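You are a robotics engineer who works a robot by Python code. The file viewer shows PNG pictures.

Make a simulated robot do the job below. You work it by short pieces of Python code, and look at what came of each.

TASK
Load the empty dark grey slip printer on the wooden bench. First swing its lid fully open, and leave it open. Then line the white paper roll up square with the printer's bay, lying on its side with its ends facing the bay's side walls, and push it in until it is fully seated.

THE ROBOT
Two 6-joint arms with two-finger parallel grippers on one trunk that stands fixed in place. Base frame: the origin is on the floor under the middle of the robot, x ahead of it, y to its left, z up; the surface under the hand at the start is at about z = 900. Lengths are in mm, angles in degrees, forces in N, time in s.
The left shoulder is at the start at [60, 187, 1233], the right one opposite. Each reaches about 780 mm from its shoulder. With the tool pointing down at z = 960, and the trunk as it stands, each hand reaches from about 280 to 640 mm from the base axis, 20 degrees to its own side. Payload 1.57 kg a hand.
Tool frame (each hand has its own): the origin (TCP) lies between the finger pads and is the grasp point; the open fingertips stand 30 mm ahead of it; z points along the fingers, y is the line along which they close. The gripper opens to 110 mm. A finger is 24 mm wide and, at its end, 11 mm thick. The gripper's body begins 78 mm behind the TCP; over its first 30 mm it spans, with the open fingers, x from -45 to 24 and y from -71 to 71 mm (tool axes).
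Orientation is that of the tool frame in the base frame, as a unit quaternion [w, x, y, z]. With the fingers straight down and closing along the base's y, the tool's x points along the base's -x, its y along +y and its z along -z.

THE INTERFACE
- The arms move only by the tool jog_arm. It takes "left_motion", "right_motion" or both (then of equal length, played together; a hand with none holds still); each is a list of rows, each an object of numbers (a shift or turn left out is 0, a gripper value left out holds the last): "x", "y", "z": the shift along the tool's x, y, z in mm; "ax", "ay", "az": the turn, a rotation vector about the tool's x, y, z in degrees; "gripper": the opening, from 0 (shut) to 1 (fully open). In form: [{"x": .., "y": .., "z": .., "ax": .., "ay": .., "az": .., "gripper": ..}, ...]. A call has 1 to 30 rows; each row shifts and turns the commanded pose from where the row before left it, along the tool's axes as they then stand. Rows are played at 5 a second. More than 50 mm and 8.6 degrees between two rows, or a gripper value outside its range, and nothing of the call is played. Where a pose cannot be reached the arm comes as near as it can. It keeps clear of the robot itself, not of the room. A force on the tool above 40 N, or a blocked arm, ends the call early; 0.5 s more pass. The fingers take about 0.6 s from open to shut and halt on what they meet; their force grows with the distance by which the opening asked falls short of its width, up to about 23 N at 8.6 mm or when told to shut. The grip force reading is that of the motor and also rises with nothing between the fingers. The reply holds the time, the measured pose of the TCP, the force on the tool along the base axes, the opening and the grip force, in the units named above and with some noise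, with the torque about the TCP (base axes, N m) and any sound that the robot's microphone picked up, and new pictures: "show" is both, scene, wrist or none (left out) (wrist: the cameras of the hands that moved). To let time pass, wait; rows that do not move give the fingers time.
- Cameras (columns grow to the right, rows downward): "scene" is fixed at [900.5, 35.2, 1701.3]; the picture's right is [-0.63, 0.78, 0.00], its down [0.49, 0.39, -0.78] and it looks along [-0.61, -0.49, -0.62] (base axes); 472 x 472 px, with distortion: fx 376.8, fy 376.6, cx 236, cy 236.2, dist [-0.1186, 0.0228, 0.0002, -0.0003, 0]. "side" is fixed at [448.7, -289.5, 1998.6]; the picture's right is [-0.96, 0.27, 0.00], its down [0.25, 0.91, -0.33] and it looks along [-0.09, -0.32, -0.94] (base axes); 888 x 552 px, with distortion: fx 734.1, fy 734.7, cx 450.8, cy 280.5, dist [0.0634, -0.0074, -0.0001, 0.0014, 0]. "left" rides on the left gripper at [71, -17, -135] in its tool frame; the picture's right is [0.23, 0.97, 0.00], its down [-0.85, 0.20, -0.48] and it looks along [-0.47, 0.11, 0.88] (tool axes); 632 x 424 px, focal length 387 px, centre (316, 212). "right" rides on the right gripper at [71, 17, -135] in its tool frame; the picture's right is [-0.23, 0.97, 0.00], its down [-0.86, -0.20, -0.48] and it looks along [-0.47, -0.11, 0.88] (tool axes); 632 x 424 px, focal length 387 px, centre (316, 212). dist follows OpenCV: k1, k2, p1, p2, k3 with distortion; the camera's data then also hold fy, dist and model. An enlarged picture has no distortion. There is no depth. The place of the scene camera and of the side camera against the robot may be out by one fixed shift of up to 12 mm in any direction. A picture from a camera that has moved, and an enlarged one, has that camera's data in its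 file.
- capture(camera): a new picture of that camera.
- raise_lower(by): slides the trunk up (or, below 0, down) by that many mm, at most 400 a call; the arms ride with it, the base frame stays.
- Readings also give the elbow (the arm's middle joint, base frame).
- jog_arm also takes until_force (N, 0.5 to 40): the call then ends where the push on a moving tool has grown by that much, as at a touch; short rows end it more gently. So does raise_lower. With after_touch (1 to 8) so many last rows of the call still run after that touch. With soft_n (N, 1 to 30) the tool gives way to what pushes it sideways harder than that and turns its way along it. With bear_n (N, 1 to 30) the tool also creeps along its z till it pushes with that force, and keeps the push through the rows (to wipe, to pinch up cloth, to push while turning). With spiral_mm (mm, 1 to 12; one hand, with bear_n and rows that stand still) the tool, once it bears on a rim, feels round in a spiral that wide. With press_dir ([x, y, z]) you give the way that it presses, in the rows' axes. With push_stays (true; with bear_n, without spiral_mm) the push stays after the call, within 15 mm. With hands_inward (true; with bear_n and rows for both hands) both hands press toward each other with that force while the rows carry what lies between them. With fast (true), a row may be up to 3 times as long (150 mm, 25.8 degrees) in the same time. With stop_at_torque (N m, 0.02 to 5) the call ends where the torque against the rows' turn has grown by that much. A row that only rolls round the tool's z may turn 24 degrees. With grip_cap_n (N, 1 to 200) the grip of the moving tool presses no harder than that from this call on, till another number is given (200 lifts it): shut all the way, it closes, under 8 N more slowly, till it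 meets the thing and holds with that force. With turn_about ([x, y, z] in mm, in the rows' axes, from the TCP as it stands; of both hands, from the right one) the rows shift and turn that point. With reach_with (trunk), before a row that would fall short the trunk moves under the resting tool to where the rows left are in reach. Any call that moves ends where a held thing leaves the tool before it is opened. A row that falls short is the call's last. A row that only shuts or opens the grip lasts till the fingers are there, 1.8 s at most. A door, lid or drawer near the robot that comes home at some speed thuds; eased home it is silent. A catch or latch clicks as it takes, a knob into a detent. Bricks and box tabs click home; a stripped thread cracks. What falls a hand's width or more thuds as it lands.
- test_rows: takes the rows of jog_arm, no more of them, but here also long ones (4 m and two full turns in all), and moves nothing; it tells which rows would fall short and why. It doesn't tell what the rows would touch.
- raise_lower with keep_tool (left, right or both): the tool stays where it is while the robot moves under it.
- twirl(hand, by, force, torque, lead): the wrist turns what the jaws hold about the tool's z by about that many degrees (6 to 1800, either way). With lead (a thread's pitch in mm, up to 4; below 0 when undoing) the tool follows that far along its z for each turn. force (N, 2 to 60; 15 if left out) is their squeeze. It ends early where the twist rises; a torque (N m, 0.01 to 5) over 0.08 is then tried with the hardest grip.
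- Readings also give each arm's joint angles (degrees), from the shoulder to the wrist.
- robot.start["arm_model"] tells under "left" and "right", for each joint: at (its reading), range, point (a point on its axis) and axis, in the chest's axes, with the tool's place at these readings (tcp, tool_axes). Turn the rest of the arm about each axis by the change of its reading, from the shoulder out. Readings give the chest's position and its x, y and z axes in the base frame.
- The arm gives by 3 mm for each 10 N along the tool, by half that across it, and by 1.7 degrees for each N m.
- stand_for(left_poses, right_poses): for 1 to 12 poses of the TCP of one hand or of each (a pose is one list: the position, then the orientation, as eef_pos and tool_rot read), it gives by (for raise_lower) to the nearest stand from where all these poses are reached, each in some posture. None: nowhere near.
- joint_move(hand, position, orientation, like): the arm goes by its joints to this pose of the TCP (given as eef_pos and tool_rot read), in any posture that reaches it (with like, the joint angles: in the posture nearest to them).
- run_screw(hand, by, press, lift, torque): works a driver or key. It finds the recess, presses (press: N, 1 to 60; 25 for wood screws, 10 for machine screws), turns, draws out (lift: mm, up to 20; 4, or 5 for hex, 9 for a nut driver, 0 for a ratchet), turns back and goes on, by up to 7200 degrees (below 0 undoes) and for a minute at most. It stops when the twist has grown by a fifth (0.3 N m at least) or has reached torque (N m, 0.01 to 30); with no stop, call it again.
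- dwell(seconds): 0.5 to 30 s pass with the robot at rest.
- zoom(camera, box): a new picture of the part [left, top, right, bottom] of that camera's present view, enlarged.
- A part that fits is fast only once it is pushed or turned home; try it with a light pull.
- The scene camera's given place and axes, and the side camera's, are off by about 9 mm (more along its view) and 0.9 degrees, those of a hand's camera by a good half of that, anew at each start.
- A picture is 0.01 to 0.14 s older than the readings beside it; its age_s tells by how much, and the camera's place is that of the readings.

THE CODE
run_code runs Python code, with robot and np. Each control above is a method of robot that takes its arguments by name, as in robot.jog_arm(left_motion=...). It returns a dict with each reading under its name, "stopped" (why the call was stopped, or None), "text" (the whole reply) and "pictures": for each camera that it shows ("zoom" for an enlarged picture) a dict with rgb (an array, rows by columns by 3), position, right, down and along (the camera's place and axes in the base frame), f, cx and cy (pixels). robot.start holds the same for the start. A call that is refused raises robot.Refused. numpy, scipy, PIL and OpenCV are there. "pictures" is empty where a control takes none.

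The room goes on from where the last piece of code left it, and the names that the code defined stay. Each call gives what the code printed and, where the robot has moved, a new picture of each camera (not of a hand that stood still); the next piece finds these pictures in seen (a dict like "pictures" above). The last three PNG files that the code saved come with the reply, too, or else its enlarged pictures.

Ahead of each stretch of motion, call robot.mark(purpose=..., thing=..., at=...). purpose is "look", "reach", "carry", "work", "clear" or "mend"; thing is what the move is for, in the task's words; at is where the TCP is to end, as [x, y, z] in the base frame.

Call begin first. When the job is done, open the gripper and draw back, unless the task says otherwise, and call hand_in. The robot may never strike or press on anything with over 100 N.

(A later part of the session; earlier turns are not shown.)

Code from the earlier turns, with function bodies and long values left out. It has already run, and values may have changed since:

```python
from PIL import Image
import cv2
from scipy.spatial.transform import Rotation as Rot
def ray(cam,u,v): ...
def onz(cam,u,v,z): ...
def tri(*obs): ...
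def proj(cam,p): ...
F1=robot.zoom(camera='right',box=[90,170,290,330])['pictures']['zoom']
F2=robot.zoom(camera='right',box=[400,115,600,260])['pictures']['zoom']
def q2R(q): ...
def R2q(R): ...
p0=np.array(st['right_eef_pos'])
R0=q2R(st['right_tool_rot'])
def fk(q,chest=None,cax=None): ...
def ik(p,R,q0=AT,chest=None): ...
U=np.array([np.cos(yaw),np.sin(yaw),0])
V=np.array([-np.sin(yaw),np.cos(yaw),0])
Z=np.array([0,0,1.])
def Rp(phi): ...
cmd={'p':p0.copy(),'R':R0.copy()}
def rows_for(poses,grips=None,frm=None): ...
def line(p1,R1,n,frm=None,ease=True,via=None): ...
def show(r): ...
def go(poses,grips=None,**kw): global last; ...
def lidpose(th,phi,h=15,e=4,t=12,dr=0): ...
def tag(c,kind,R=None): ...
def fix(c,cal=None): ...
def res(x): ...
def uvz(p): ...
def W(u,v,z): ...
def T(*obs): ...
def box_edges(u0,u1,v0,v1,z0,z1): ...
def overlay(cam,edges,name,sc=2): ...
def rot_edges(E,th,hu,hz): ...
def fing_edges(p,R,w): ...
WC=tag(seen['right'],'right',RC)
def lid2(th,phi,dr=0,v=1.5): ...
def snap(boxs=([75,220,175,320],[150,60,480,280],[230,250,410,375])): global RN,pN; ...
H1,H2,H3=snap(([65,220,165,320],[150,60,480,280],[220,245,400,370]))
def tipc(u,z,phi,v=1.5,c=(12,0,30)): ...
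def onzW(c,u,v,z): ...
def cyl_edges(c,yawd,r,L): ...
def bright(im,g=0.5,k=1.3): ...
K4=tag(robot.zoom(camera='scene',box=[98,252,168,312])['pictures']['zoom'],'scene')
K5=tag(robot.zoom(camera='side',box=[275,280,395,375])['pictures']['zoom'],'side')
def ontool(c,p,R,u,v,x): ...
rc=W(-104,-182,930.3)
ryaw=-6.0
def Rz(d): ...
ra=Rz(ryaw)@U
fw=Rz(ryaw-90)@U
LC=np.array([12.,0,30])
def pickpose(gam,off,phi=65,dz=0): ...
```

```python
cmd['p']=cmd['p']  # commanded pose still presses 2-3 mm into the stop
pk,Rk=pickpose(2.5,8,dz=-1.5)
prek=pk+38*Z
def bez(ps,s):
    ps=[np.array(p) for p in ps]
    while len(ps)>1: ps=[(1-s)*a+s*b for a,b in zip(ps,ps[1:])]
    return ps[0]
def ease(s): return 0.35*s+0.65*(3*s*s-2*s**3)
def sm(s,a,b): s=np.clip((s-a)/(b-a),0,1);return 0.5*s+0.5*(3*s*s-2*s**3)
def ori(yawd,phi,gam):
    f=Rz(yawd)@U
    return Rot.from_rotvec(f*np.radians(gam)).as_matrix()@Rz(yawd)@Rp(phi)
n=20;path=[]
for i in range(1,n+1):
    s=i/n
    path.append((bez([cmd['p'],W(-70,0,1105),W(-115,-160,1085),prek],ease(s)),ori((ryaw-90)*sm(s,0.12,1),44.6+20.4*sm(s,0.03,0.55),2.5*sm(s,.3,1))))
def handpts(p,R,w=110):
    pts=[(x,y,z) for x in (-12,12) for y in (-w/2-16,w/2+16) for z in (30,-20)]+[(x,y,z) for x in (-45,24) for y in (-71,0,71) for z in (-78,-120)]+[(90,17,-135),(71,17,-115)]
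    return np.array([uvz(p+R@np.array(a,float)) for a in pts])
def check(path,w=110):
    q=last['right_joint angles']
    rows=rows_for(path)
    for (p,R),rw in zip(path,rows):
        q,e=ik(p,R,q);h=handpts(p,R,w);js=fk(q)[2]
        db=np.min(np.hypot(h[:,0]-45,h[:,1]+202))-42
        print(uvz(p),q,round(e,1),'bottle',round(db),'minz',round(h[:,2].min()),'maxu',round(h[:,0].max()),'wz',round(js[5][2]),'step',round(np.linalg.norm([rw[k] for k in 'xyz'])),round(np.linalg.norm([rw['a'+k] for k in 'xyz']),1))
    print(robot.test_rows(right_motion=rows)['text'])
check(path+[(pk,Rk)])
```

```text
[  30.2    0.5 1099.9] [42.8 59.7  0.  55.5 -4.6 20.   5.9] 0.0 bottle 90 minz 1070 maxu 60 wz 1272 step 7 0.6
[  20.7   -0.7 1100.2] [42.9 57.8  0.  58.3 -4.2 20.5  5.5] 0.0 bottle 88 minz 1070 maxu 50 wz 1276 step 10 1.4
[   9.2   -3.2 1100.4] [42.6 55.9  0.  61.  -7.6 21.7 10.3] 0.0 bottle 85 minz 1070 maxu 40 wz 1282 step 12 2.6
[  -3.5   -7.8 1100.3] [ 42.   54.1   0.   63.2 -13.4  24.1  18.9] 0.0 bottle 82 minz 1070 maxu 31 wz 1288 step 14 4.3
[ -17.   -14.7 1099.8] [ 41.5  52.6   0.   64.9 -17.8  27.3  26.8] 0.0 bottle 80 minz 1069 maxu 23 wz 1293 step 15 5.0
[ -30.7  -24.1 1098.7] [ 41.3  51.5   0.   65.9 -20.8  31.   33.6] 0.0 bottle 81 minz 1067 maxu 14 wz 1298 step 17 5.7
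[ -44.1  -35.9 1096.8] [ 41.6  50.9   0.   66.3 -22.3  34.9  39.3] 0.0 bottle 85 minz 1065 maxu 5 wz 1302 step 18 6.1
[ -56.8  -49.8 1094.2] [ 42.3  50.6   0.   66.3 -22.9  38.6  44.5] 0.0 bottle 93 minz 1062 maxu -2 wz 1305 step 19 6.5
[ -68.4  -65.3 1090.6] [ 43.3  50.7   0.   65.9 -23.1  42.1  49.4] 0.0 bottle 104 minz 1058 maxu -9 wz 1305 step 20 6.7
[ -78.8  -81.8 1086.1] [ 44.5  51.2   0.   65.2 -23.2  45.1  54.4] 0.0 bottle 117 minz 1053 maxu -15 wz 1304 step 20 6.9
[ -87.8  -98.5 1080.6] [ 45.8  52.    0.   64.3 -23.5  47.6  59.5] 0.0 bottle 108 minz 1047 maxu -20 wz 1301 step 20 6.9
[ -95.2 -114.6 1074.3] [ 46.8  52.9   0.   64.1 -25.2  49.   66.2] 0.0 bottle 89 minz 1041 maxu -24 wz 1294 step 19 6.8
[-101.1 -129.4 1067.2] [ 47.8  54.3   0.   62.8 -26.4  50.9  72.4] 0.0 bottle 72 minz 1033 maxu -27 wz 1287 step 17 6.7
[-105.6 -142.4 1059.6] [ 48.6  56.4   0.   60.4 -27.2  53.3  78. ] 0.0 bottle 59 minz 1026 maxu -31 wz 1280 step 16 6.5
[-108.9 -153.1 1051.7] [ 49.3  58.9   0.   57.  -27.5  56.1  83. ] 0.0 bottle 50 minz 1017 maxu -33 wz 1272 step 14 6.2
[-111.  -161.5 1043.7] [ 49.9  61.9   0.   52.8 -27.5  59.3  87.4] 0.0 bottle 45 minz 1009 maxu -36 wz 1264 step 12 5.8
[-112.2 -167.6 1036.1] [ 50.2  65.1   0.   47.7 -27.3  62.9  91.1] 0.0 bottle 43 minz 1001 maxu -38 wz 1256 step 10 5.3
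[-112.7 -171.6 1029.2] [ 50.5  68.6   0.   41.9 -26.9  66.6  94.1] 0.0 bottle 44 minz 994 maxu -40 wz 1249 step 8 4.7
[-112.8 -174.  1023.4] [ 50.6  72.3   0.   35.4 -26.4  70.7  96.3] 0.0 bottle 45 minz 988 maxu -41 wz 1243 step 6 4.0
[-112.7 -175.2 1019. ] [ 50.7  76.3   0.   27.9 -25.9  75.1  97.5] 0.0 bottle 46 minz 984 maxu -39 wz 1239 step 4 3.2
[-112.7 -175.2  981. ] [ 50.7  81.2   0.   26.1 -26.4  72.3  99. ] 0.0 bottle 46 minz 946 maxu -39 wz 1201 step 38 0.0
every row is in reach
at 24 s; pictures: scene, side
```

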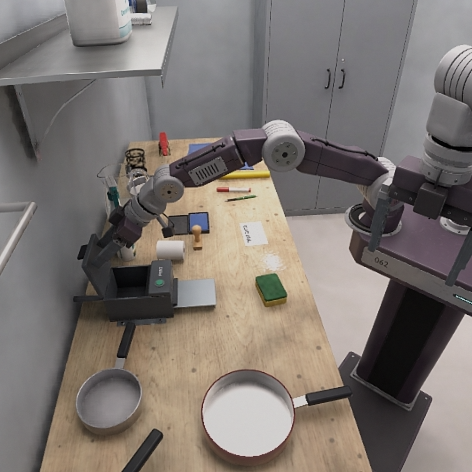

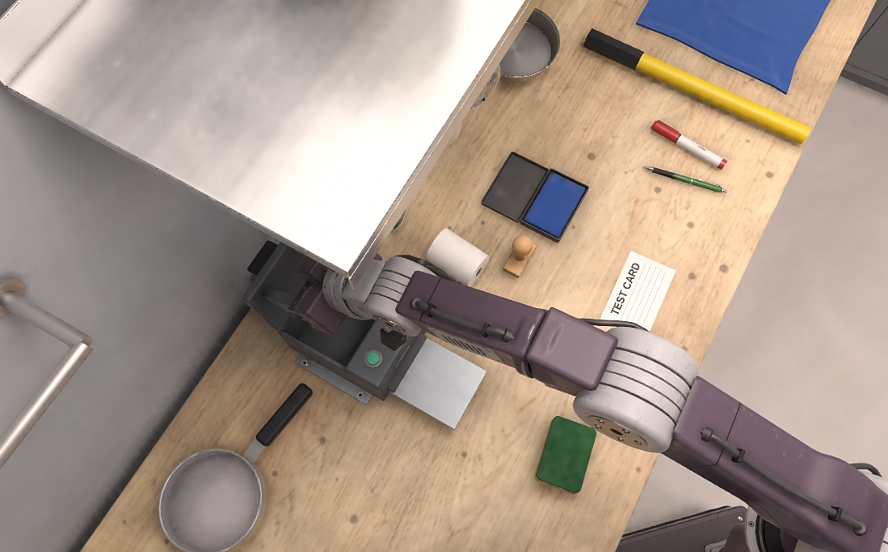

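```python
robot.mark(purpose='reach',thing='white paper roll',at=[float(x) for x in pk])
gr=[None,None]+list(np.linspace(62,110,9)[1:]/110)+[None]*10
r=go(path,gr,grip_cap_n=200)
M1,M2,M3=snap(([135,200,215,280],[150,60,480,280],[400,190,560,310]))
pM,RM=pN.copy(),RN.copy()
RE=cyl_edges(uvz(rc),ryaw,29.5,80)+fing_edges(pN,RN,110)
overlay(M1,RE,'o1.png',2);overlay(M2,RE,'o2.png',1.5);overlay(M3,RE,'o3.png',1)
```

```text
t 28.2 stopped None pos [ 329.6 -676.  1017.3] err [ 2.2 -0.8 -1.7] rot err [-0.1 -0.6  0.1]
 F(u,v,z) [0.  0.7 0.8] M [0.03, 0.01, -0.02] w 110.0 ff 0.0 q [50.6, 74.3, 0.0, 31.5, -25.8, 73.1, 98.4]
  ["right joints allow a turn about the tool's z of: [70.0, -270.0]"]
at 28 s; pictures: scene, right, side, o1.png, o2.png, o3.png
```

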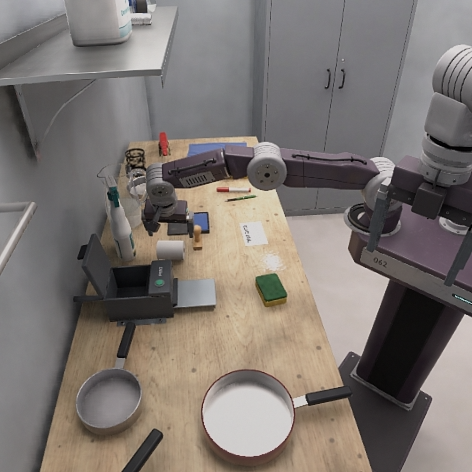

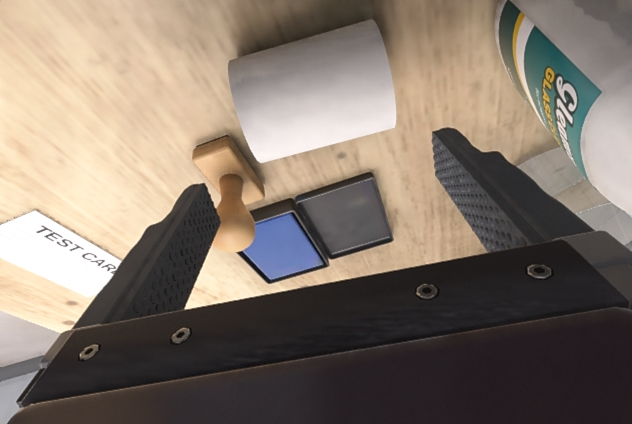

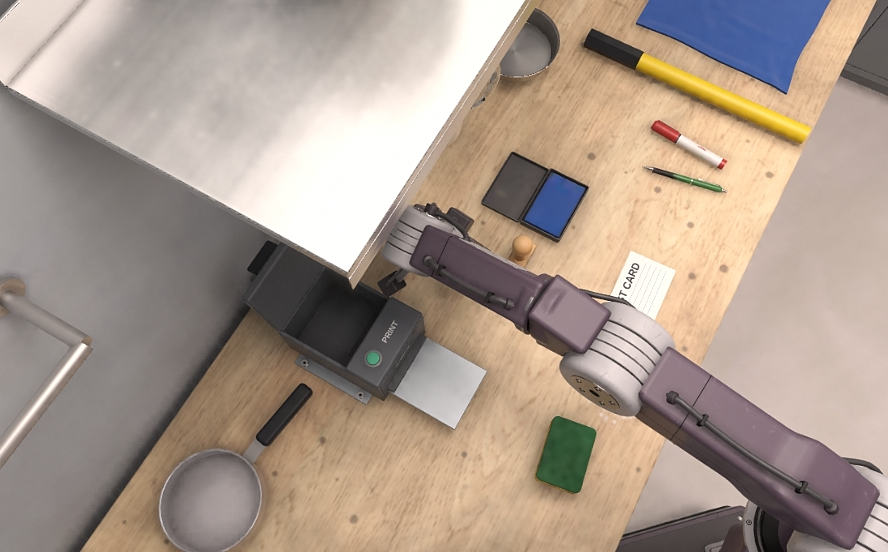

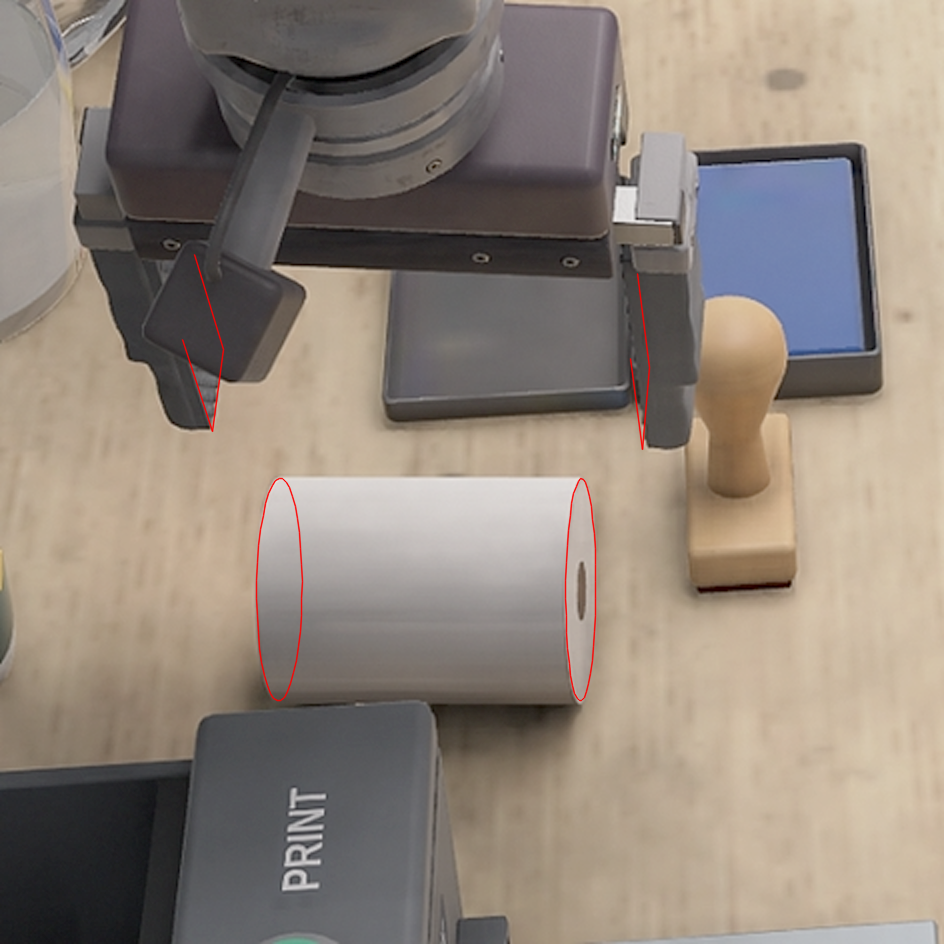

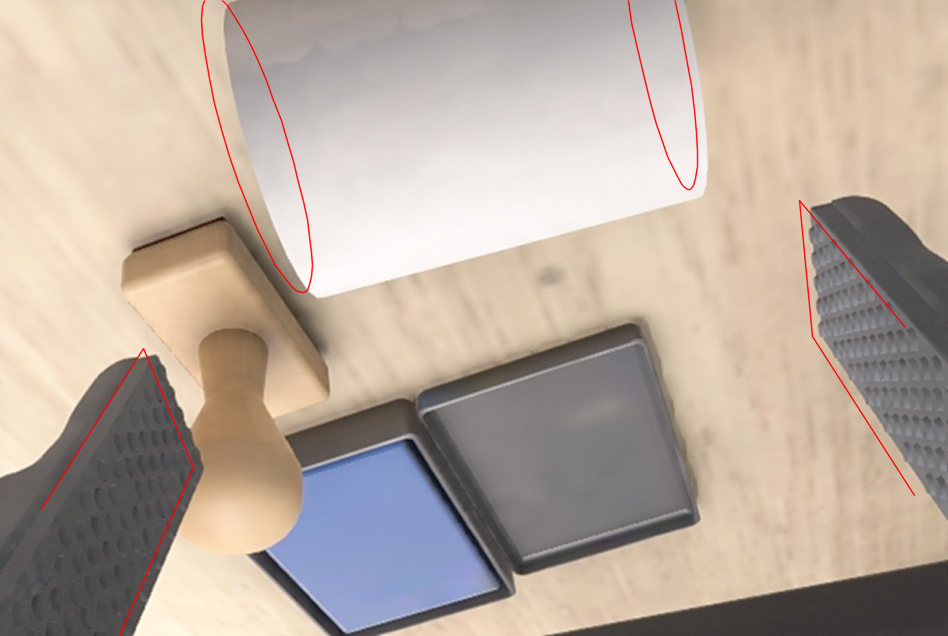

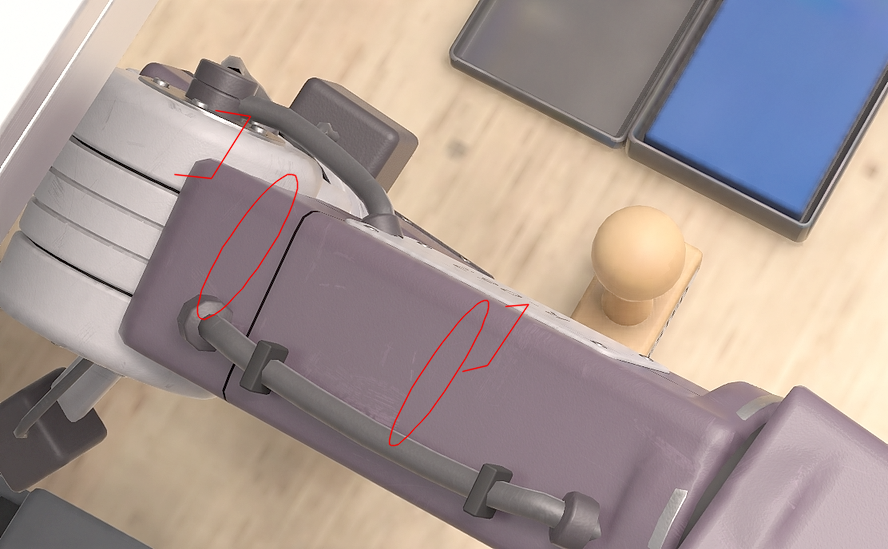

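```python
cmd['p']=pM.copy();cmd['R']=RM.copy()
pk,Rk=pickpose(2.5,6.5,dz=-1.5)
path=line(pk,Rk,5)
print(robot.test_rows(right_motion=rows_for(path))['text'])
robot.mark(purpose='reach',thing='white paper roll',at=[float(x) for x in pk])
r=go(path)
N1,N2,N3=snap(([135,200,215,280],[150,40,480,260],[400,190,560,310]))
RE=cyl_edges(uvz(rc),ryaw,29.8,80)+fing_edges(pN,RN,110)
overlay(N1,RE,'o1.png',2);overlay(N2,RE,'o2.png',1.5)
for y in (-40,40):
    c=pN+RN@[12,y,30]-rc;print(c@ra,c@fw,c[2])
```

```text
every row is in reach
t 29.5 stopped None pos [ 328.4 -677.6  982.3] err [ 0.1 -1.2  1.3] rot err [ 0.2  0.2 -0.1]
 F(u,v,z) [0.3 0.1 0.5] M [-0.01, 0.03, -0.02] w 110.0 ff 0.0 q [50.6, 81.8, 0.0, 23.7, -26.3, 74.0, 98.1]
  ["right joints allow a turn about the tool's z of: [70.0, -270.0]"]
-45.60003636974054 -3.357611365677027 18.211401308838504
34.339479206769724 -3.198084108592253 21.317588754424378
at 30 s; pictures: scene, right, side, o1.png, o2.png
```

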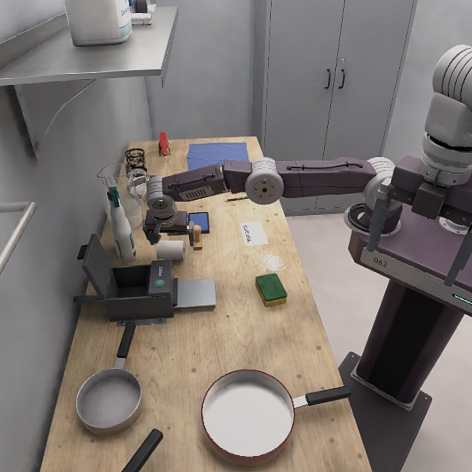

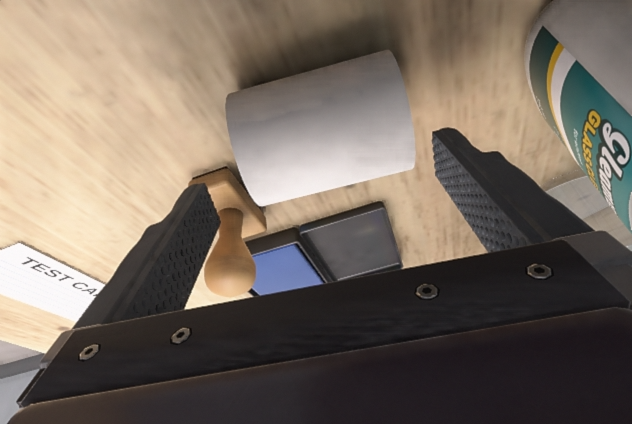

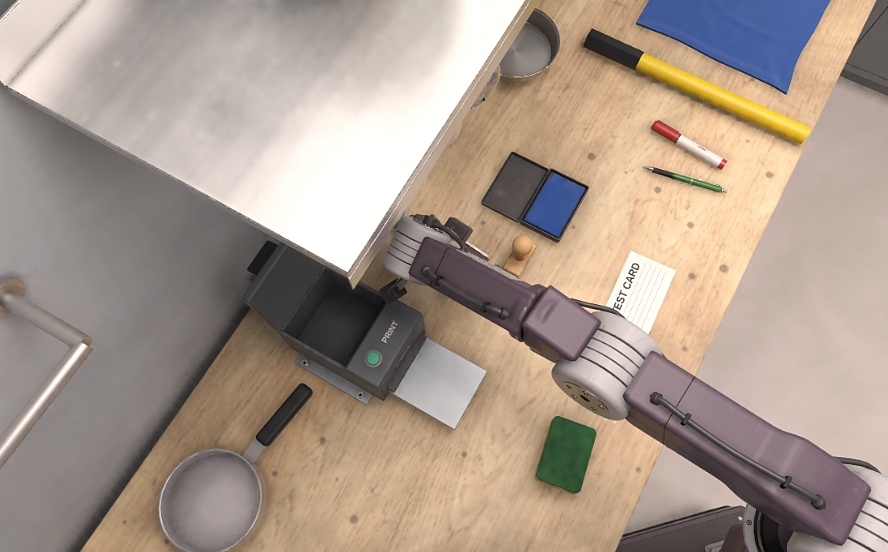

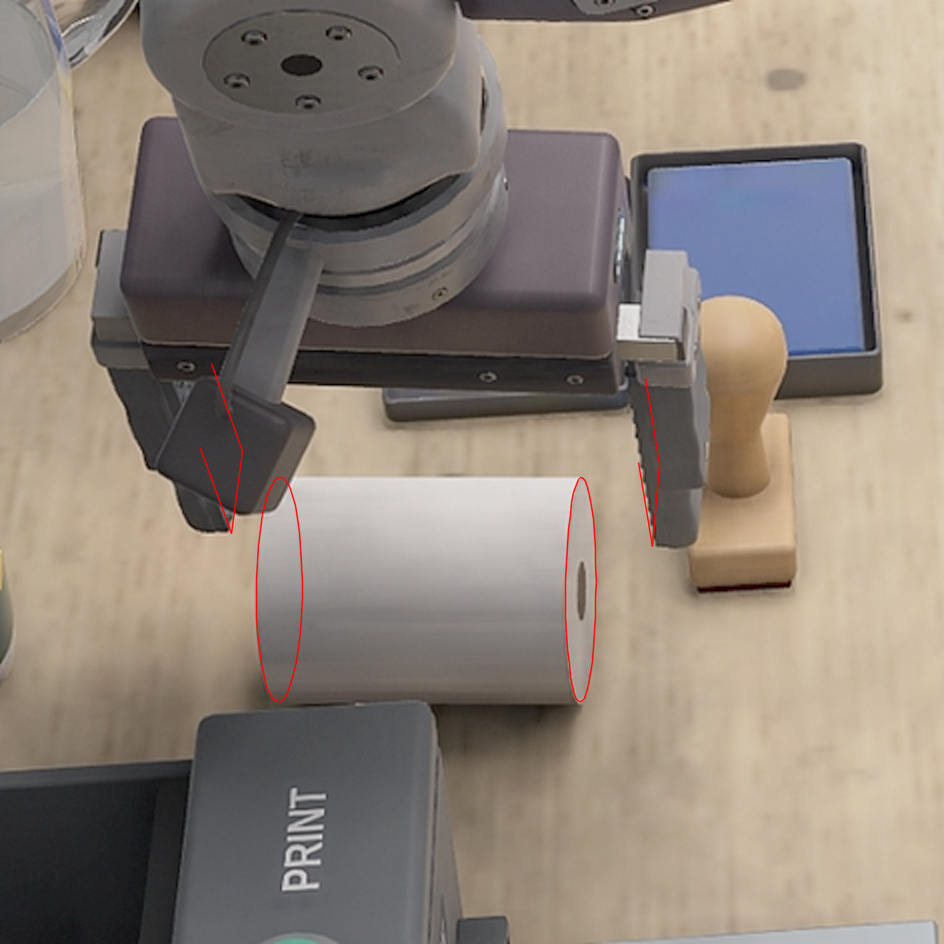

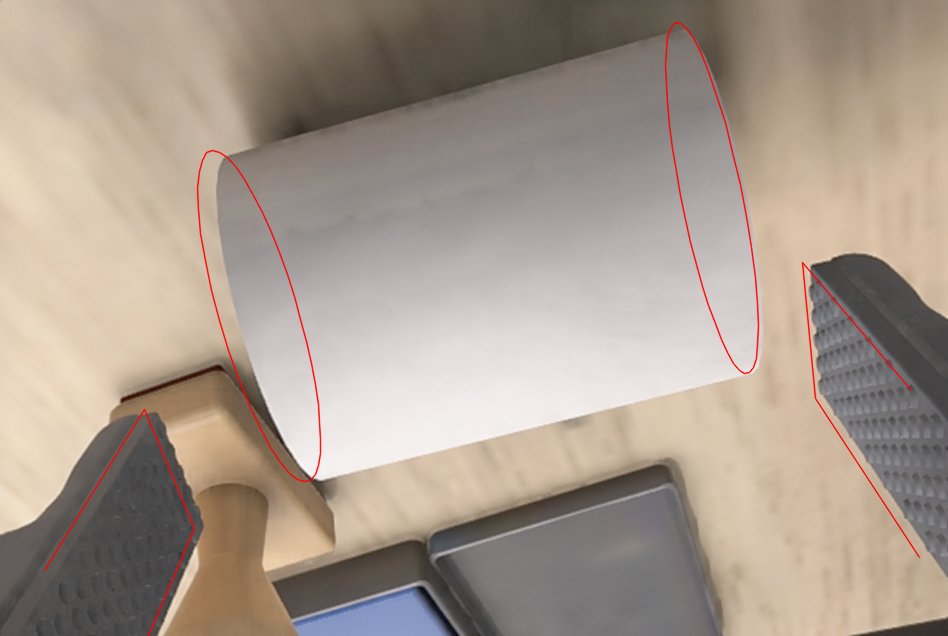

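```python
pk2=pk-1.5*Z
r=go([(pk2,Rk)]*5,[102/110,95/110,88/110,81/110,0.5])
N1,N2,N3=snap(([135,200,215,280],[150,40,480,260],[400,190,560,310]))
pG,RG_=pN.copy(),RN.copy()
rc2=rc+ra*((pN+RN@LC-rc)@ra)
RE=cyl_edges(uvz(rc2),ryaw,29.8,80)+fing_edges(pN,RN,r['right_gripper_width'])
overlay(N1,RE,'o1.png',2);overlay(N2,RE,'o2.png',1.5)
for y in (-40,40):
    c=pN+RN@[12,y,30]-rc;print(c@ra,c@fw,c[2])
```

```text
t 32.2 stopped None pos [ 327.9 -676.3  980.1] err [-0.4  0.1  0.6] rot err [-0.1  0.   0.1]
 F(u,v,z) [1.1 1.  3.1] M [0.02, -0.01, 0.02] w 79.6 ff 22.6 q [50.7, 80.1, 0.0, 27.7, -26.6, 71.6, 99.2]
  ["right joints allow a turn about the tool's z of: [70.0, -270.0]"]
-46.72668048518054 -3.6227236266080554 15.794296480928779
33.194052464005274 -3.7728080823135217 19.35153129480898
at 32 s; pictures: scene, right, side, o1.png, o2.png
```

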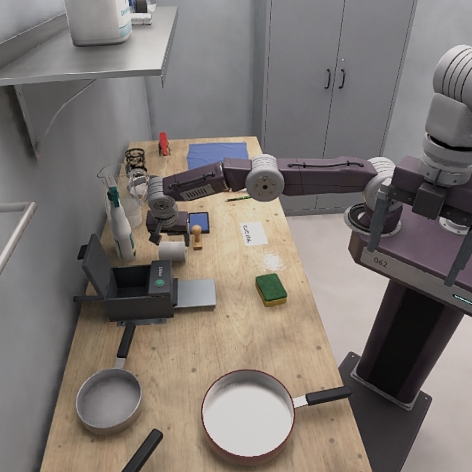

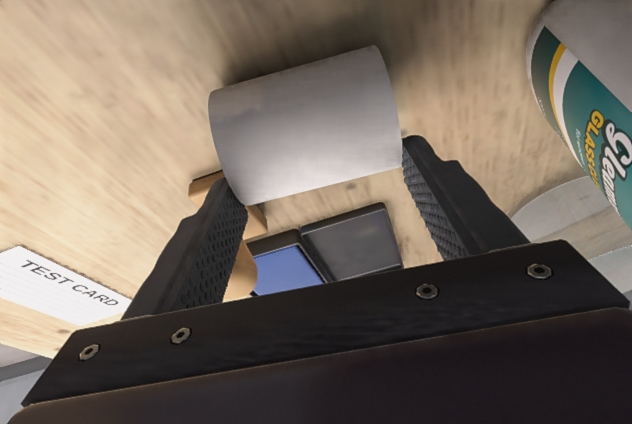

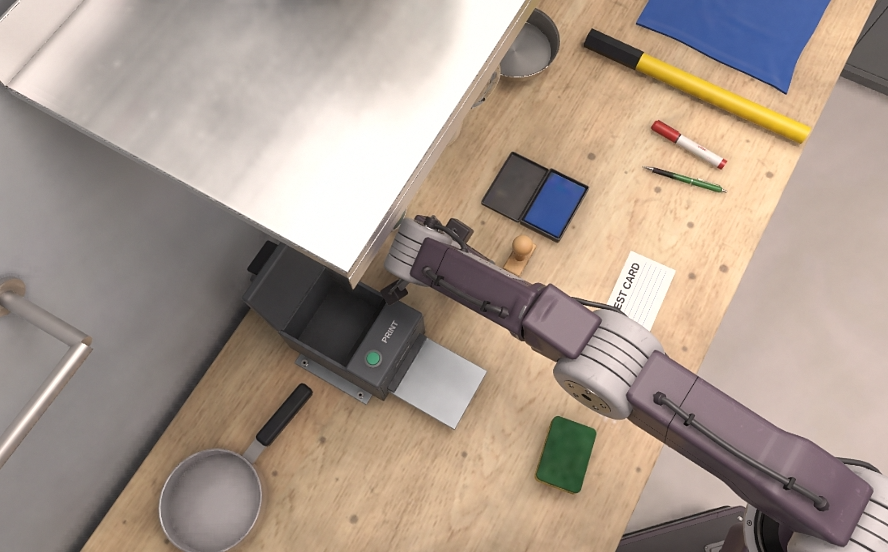

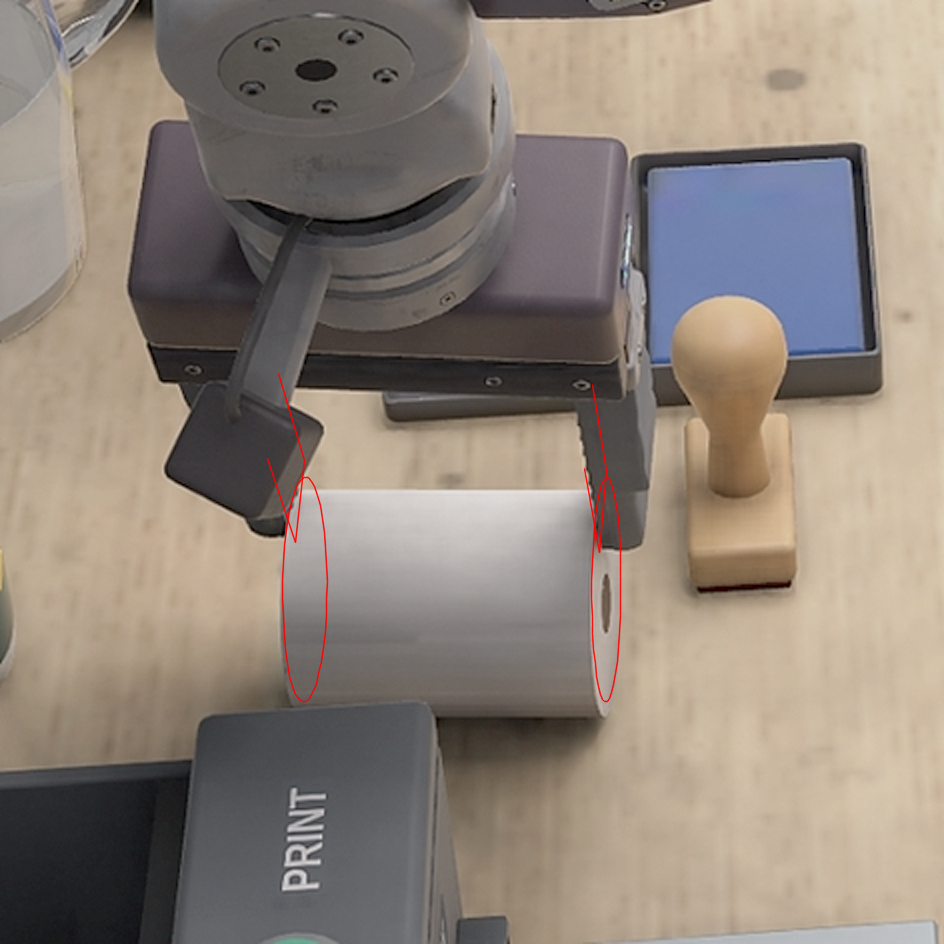

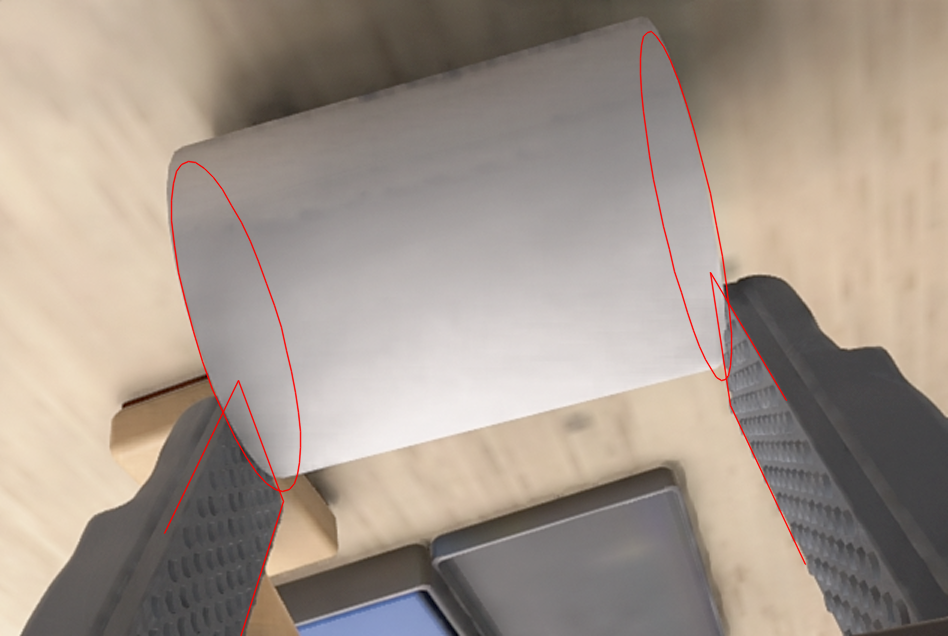

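```python
rc3=rc2-5*fw
RT=RG_.T@(rc3-pG);AT_=RG_.T@ra;print('roll in tool',RT,AT_*100)
start_c=cmd['p']+cmd['R']@RT
hov=W(-7,2,1032)
n=22;path=[]
for i in range(1,n+1):
    s=i/n
    c=bez([start_c,start_c+95*Z,W(-118,-175,1075),W(-55,-25,1065),hov],ease(s))
    R=ori((ryaw-90)*(1-sm(s,0.15,0.97)),65-2*sm(s,0.3,.8),2.5*(1-sm(s,.4,1))+1.0*sm(s,.4,1))
    path.append((c-R@RT,R));print(uvz(c),end=' ')
print();check(path,80)
```

```text
roll in tool [20.6 -0.8 45.4] [ 1.7 99.9  4.1]
[-109.9 -176.   937.2] [-110. -176.  947.] [-110.1 -175.7  958.6] [-110.1 -175.   971.5] [-109.9 -173.5  984.9] [-109.4 -170.8  998.3] [-108.2 -166.5 1011.1] [-106.1 -160.1 1022.9] [-103.  -151.3 1033.1] [ -98.5 -140.2 1041.6] [ -92.8 -126.8 1048.2] [ -85.8 -111.4 1052.6] [ -77.6  -94.8 1055.1] [ -68.5  -77.7 1055.8] [ -58.9  -60.8 1054.8] [ -49.2  -45.2 1052.6] [ -39.7  -31.3 1049.4] [ -30.8  -19.9 1045.6] [ -22.9  -11.  1041.7] [ -16.2   -4.6 1037.9] [ -10.8   -0.4 1034.6] [  -7.    2. 1032.] 
[-111.3 -175.4  987. ] [ 50.7  81.8   0.   23.4 -26.1  74.1  98. ] 0.0 bottle 49 minz 952 maxu -37 wz 1207 step 7 0.0
[-111.3 -175.3  996.8] [ 50.7  80.2   0.   24.6 -26.   74.5  97.8] 0.0 bottle 49 minz 962 maxu -37 wz 1217 step 10 0.0
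[-111.4 -175.1 1008.4] [ 50.7  78.6   0.   25.3 -25.9  75.3  97.4] 0.0 bottle 49 minz 974 maxu -38 wz 1228 step 12 0.0
[-111.5 -174.4 1021.3] [ 50.6  74.2   0.   31.7 -26.2  72.6  96.5] 0.0 bottle 49 minz 987 maxu -40 wz 1241 step 13 2.1
[-111.3 -173.  1034.7] [ 50.6  69.5   0.   38.8 -26.5  69.   94.4] 0.0 bottle 50 minz 1000 maxu -43 wz 1255 step 14 3.6
[-110.8 -170.4 1048.1] [ 50.5  65.2   0.   44.8 -26.7  65.7  91.3] 0.0 bottle 51 minz 1013 maxu -43 wz 1268 step 14 4.4
[-109.7 -166.2 1060.9] [ 50.3  61.4   0.   49.8 -26.8  62.6  87.5] 0.0 bottle 53 minz 1026 maxu -42 wz 1281 step 14 5.0
[-107.6 -159.8 1072.7] [ 49.9  57.9   0.   54.2 -26.7  59.6  83.1] 0.0 bottle 56 minz 1038 maxu -41 wz 1292 step 14 5.5
[-104.5 -151.1 1082.9] [ 49.4  55.1   0.   57.8 -26.4  56.7  78.4] 0.0 bottle 59 minz 1048 maxu -39 wz 1302 step 14 5.9
[-100.1 -139.9 1091.4] [ 48.7  52.8   0.   60.5 -25.8  54.1  73.1] 0.0 bottle 65 minz 1057 maxu -37 wz 1311 step 15 6.3
[ -94.4 -126.5 1098. ] [ 47.8  51.1   0.   62.4 -24.9  51.7  67.5] 0.0 bottle 75 minz 1063 maxu -34 wz 1317 step 16 6.5
[ -87.5 -111.1 1102.4] [ 46.9  50.1   0.   63.4 -23.6  49.5  61.5] 0.0 bottle 89 minz 1068 maxu -29 wz 1321 step 17 6.6
[ -79.4  -94.5 1104.9] [ 45.9  49.8   0.   63.6 -21.9  47.6  55.3] 0.0 bottle 107 minz 1071 maxu -23 wz 1323 step 19 6.6
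[ -70.5  -77.4 1105.6] [ 44.9  50.1   0.   62.9 -19.8  46.1  48.6] 0.0 bottle 103 minz 1071 maxu -17 wz 1323 step 19 6.6
[ -61.   -60.6 1104.6] [ 44.1  51.    0.   61.4 -17.3  44.9  41.7] 0.0 bottle 98 minz 1071 maxu -11 wz 1322 step 19 6.4
[ -51.3  -44.9 1102.4] [ 43.4  52.4   0.   59.2 -14.4  44.3  34.5] 0.0 bottle 95 minz 1069 maxu -6 wz 1319 step 19 6.2
[ -41.9  -31.2 1099.2] [ 43.   54.3   0.   56.3 -11.3  44.1  27.3] 0.0 bottle 95 minz 1066 maxu -1 wz 1316 step 17 5.8
[ -33.1  -19.8 1095.4] [42.8 56.5  0.  52.7 -8.2 44.7 20.2] 0.0 bottle 98 minz 1062 maxu 3 wz 1312 step 15 5.3
[ -25.2  -11.  1091.4] [42.8 58.9  0.  48.6 -5.2 45.8 13.7] 0.0 bottle 99 minz 1058 maxu 7 wz 1308 step 13 4.8
[ -18.4   -4.6 1087.7] [43.  61.4  0.  44.3 -2.5 47.3  7.9] 0.0 bottle 98 minz 1054 maxu 10 wz 1304 step 10 4.1
[ -13.1   -0.5 1084.3] [43.2 63.8  0.  40.1 -0.4 49.   3.2] 0.0 bottle 98 minz 1051 maxu 12 wz 1301 step 8 3.4
[  -9.2    1.9 1081.8] [43.1 65.8  0.  36.5  0.  50.6  2.1] 0.0 bottle 98 minz 1049 maxu 15 wz 1298 step 5 1.0
every row is in reach
at 32 s; pictures: scene, side
```

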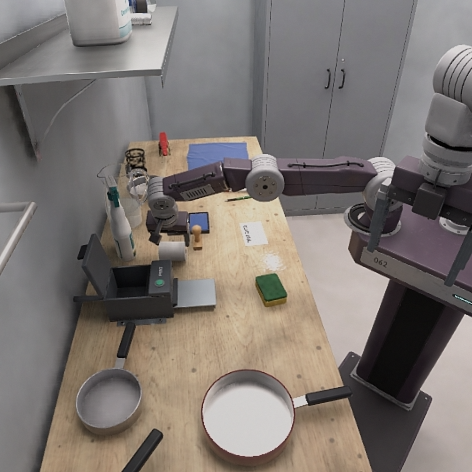

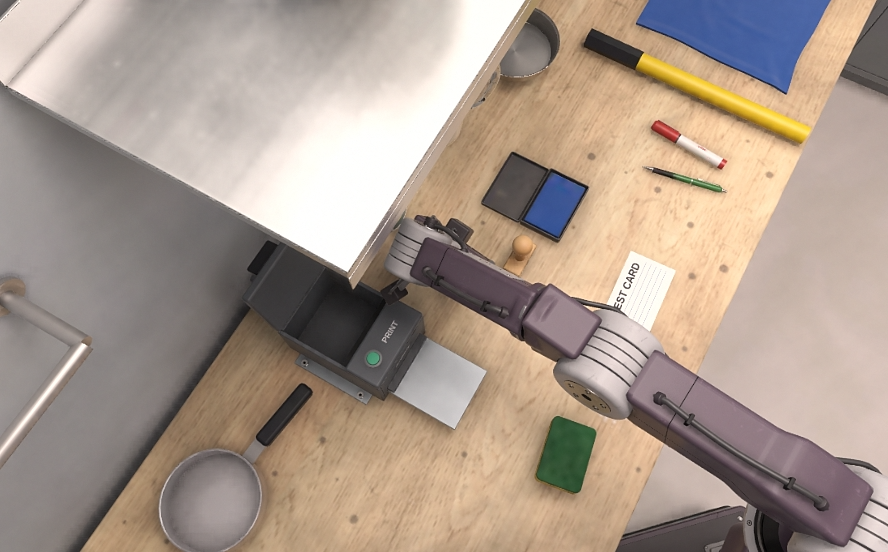

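```python
robot.mark(purpose='carry',thing='white paper roll',at=[float(x) for x in path[-1][0]])
r=go(path[:3])
if r['stopped'] is None and 78.5<r['right_gripper_width']<80.6:
    r=go(path[3:])
Q1,Q2,Q3=snap(([85,225,185,325],[130,0,490,240],[240,255,420,380]))
def roll_edges(c,a,r=29.8,L=80):
    a=a/np.linalg.norm(a);b=np.cross(a,Z);b/=np.linalg.norm(b);d=np.cross(a,b);o=[]
    for s in (-L/2,L/2):
        pts=[uvz(c+s*a+r*(np.cos(t)*b+np.sin(t)*d)) for t in np.linspace(0,2*np.pi,41)]
        o+=[(pts[i],pts[i+1]) for i in range(40)]
    return o
BAY=box_edges(-50,49,-54,58,907,986)
E=roll_edges(pN+RN@RT,RN@AT_)+fing_edges(pN,RN,80)+BAY
overlay(Q1,E,'o1.png',2);overlay(Q2,E,'o2.png',1.5);overlay(Q3,E,'o3.png',1)
```

```text
t 33.3 stopped None pos [ 327.  -674.1 1009.9] err [-1.4  1.9  1.5] rot err [ 0.   0.3 -0.1]
 F(u,v,z) [ 0.1  0.9 -1.5] M [0.03, 0.0, 0.01] w 79.6 ff 22.7 q [50.5, 75.2, 0.0, 31.7, -26.5, 72.6, 98.9]
  ["right joints allow a turn about the tool's z of: [70.0, -270.0]"]
t 37.6 stopped None pos [ 524.7 -622.5 1080.3] err [-1.1  0.6 -1.5] rot err [ 0.   0.1 -0.1]
 F(u,v,z) [ 0.2  1.6 -1.5] M [0.02, 0.01, 0.0] w 79.6 ff 22.5 q [43.1, 63.9, 0.0, 39.8, -0.2, 49.1, 2.4]
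  ["right joints allow a turn about the tool's z of: [170.0, -170.0]"]
at 38 s; pictures: scene, right, side, o1.png, o2.png, o3.png
```

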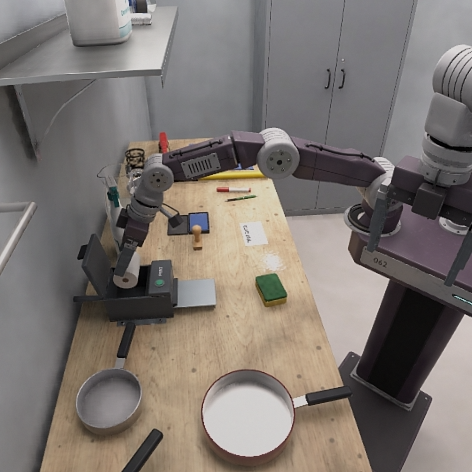

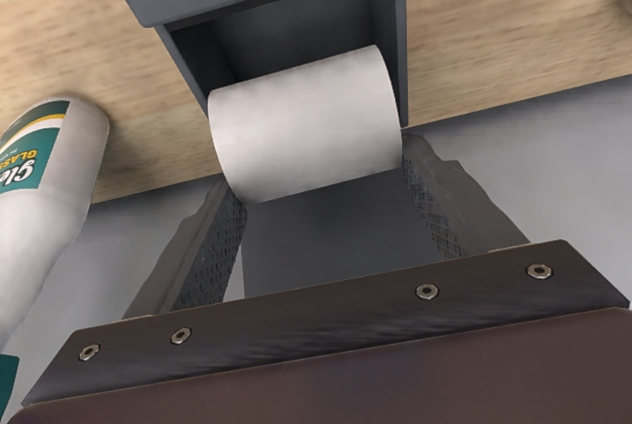

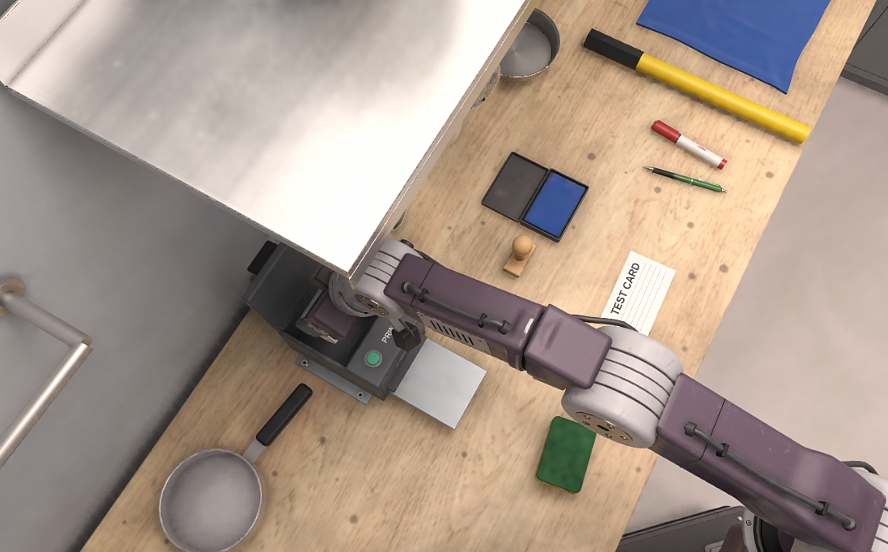

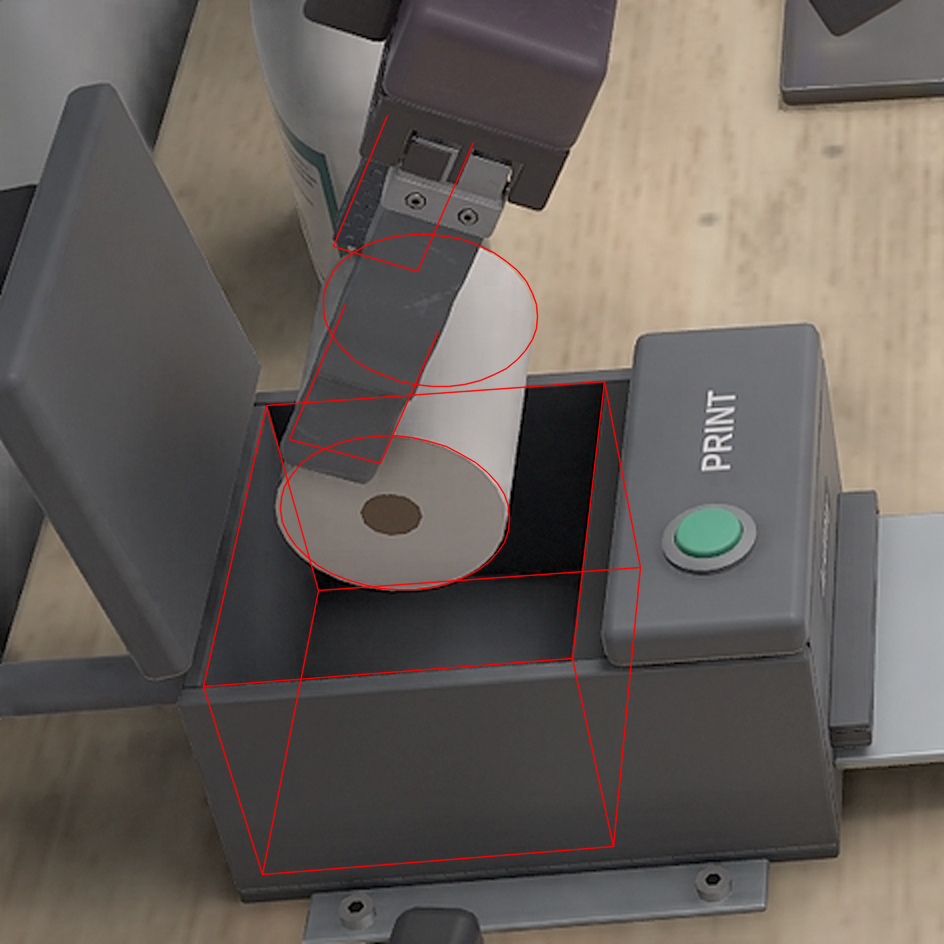

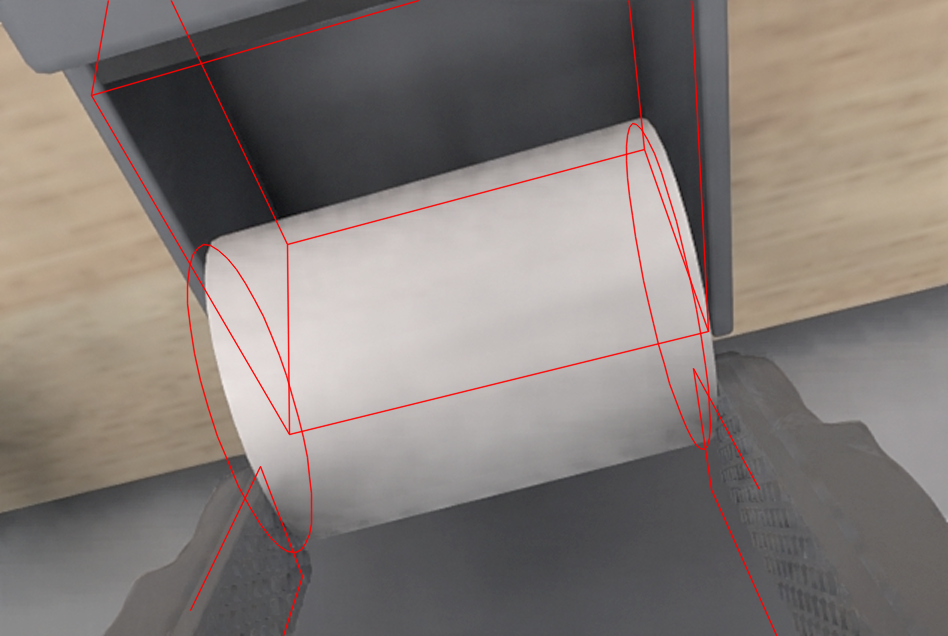

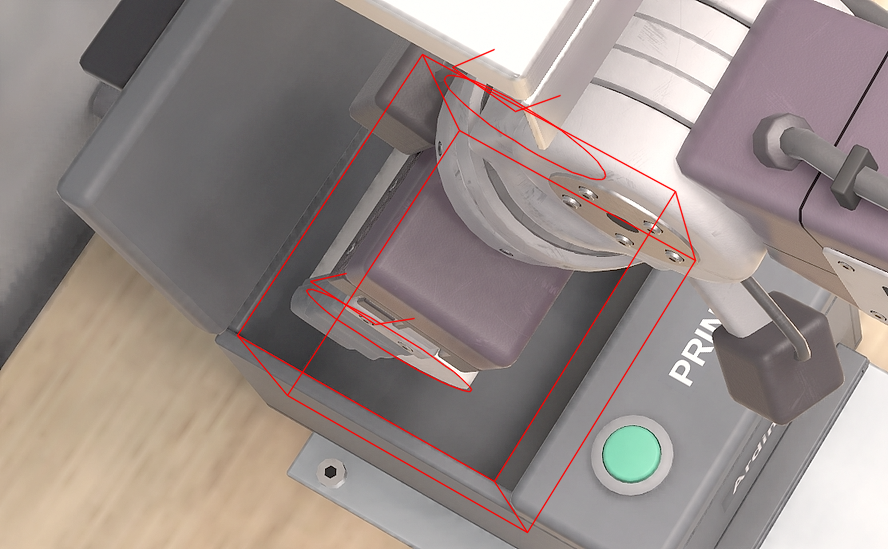

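```python
cmd['p']=(cmd['p']+2*pN)/3
def bay(z,phi=65,gam=0.3,u=-6):
    R=ori(0,phi,gam);p=W(u,0,z)-R@RT
    return p+V*(1.7-uvz(p)[1]),R
robot.mark(purpose='carry',thing='white paper roll',at=[float(x) for x in bay(937)[0]])
r=go([bay(1026,63.3,.9,-7),bay(1014,63.8,.7,-7),bay(1000,64.4,.5),bay(987,65),bay(978)])
print(uvz(r['right_eef_pos']))
if r['stopped'] is None and abs(uvz(r['right_eef_pos'])[1]-1.7)<2:
    robot.mark(purpose='work',thing='white paper roll (push it into the bay)',at=[float(x) for x in bay(937)[0]])
    r=go([bay(z) for z in (973,968,963,958,953,949,946,944,942.5,941,939.5,938,936.5,935,933.5)],until_force=5)
Q1,Q2,Q3=snap(([95,245,170,320],[100,0,530,290],[260,270,400,370]))
print('roll centre',uvz(pN+RN@RT),'corner',uvz(pN+RN@LC))
E=roll_edges(pN+RN@RT,RN@AT_)+fing_edges(pN,RN,80)
overlay(Q1,E,'o1.png',2);overlay(Q2,E,'o2.png',1.5);overlay(Q3,E,'o3.png',1)
```

```text
t 39.6 stopped None pos [ 527.4 -626.6 1028.4] err [-0.2 -1.4  0.6] rot err [-0.1  0.2 -0.1]
 F(u,v,z) [ 0.6 -1.  -1.5] M [0.03, 0.0, 0.02] w 79.6 ff 23.3 q [43.0, 74.0, 0.0, 29.6, -1.0, 51.3, 2.7]
  ["right joints allow a turn about the tool's z of: [170.0, -170.0]"]
[  -5.7    0.6 1028.4]
t 43.3 stopped stopped in row 15 (right hand): the force on the tool changed by as much as was asked; the commanded pose now lies on the row's line, as far along as the tool got pos [ 529.  -626.3  989.2] err [ 1.4 -1.1  5.9] rot err [ 0.1 -0.2 -0.1]
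 F(u,v,z) [ 0.6  0.4 -1.8] M [0.06, -0.01, -0.03] w 79.6 ff 23.3 q [42.9, 78.4, 0.0, 29.6, -0.7, 46.9, 2.7]
  ["right joints allow a turn about the tool's z of: [170.0, -170.0]", "stopped in row 15 (right hand): the force on the tool changed by as much as was asked; the commanded pose now lies on the row's line, as far along as the tool got"]
roll centre [ -4.2   1.6 939.4] corner [ -2.9   2.2 956.9]
at 43 s; pictures: scene, right, side, o1.png, o2.png, o3.png
```

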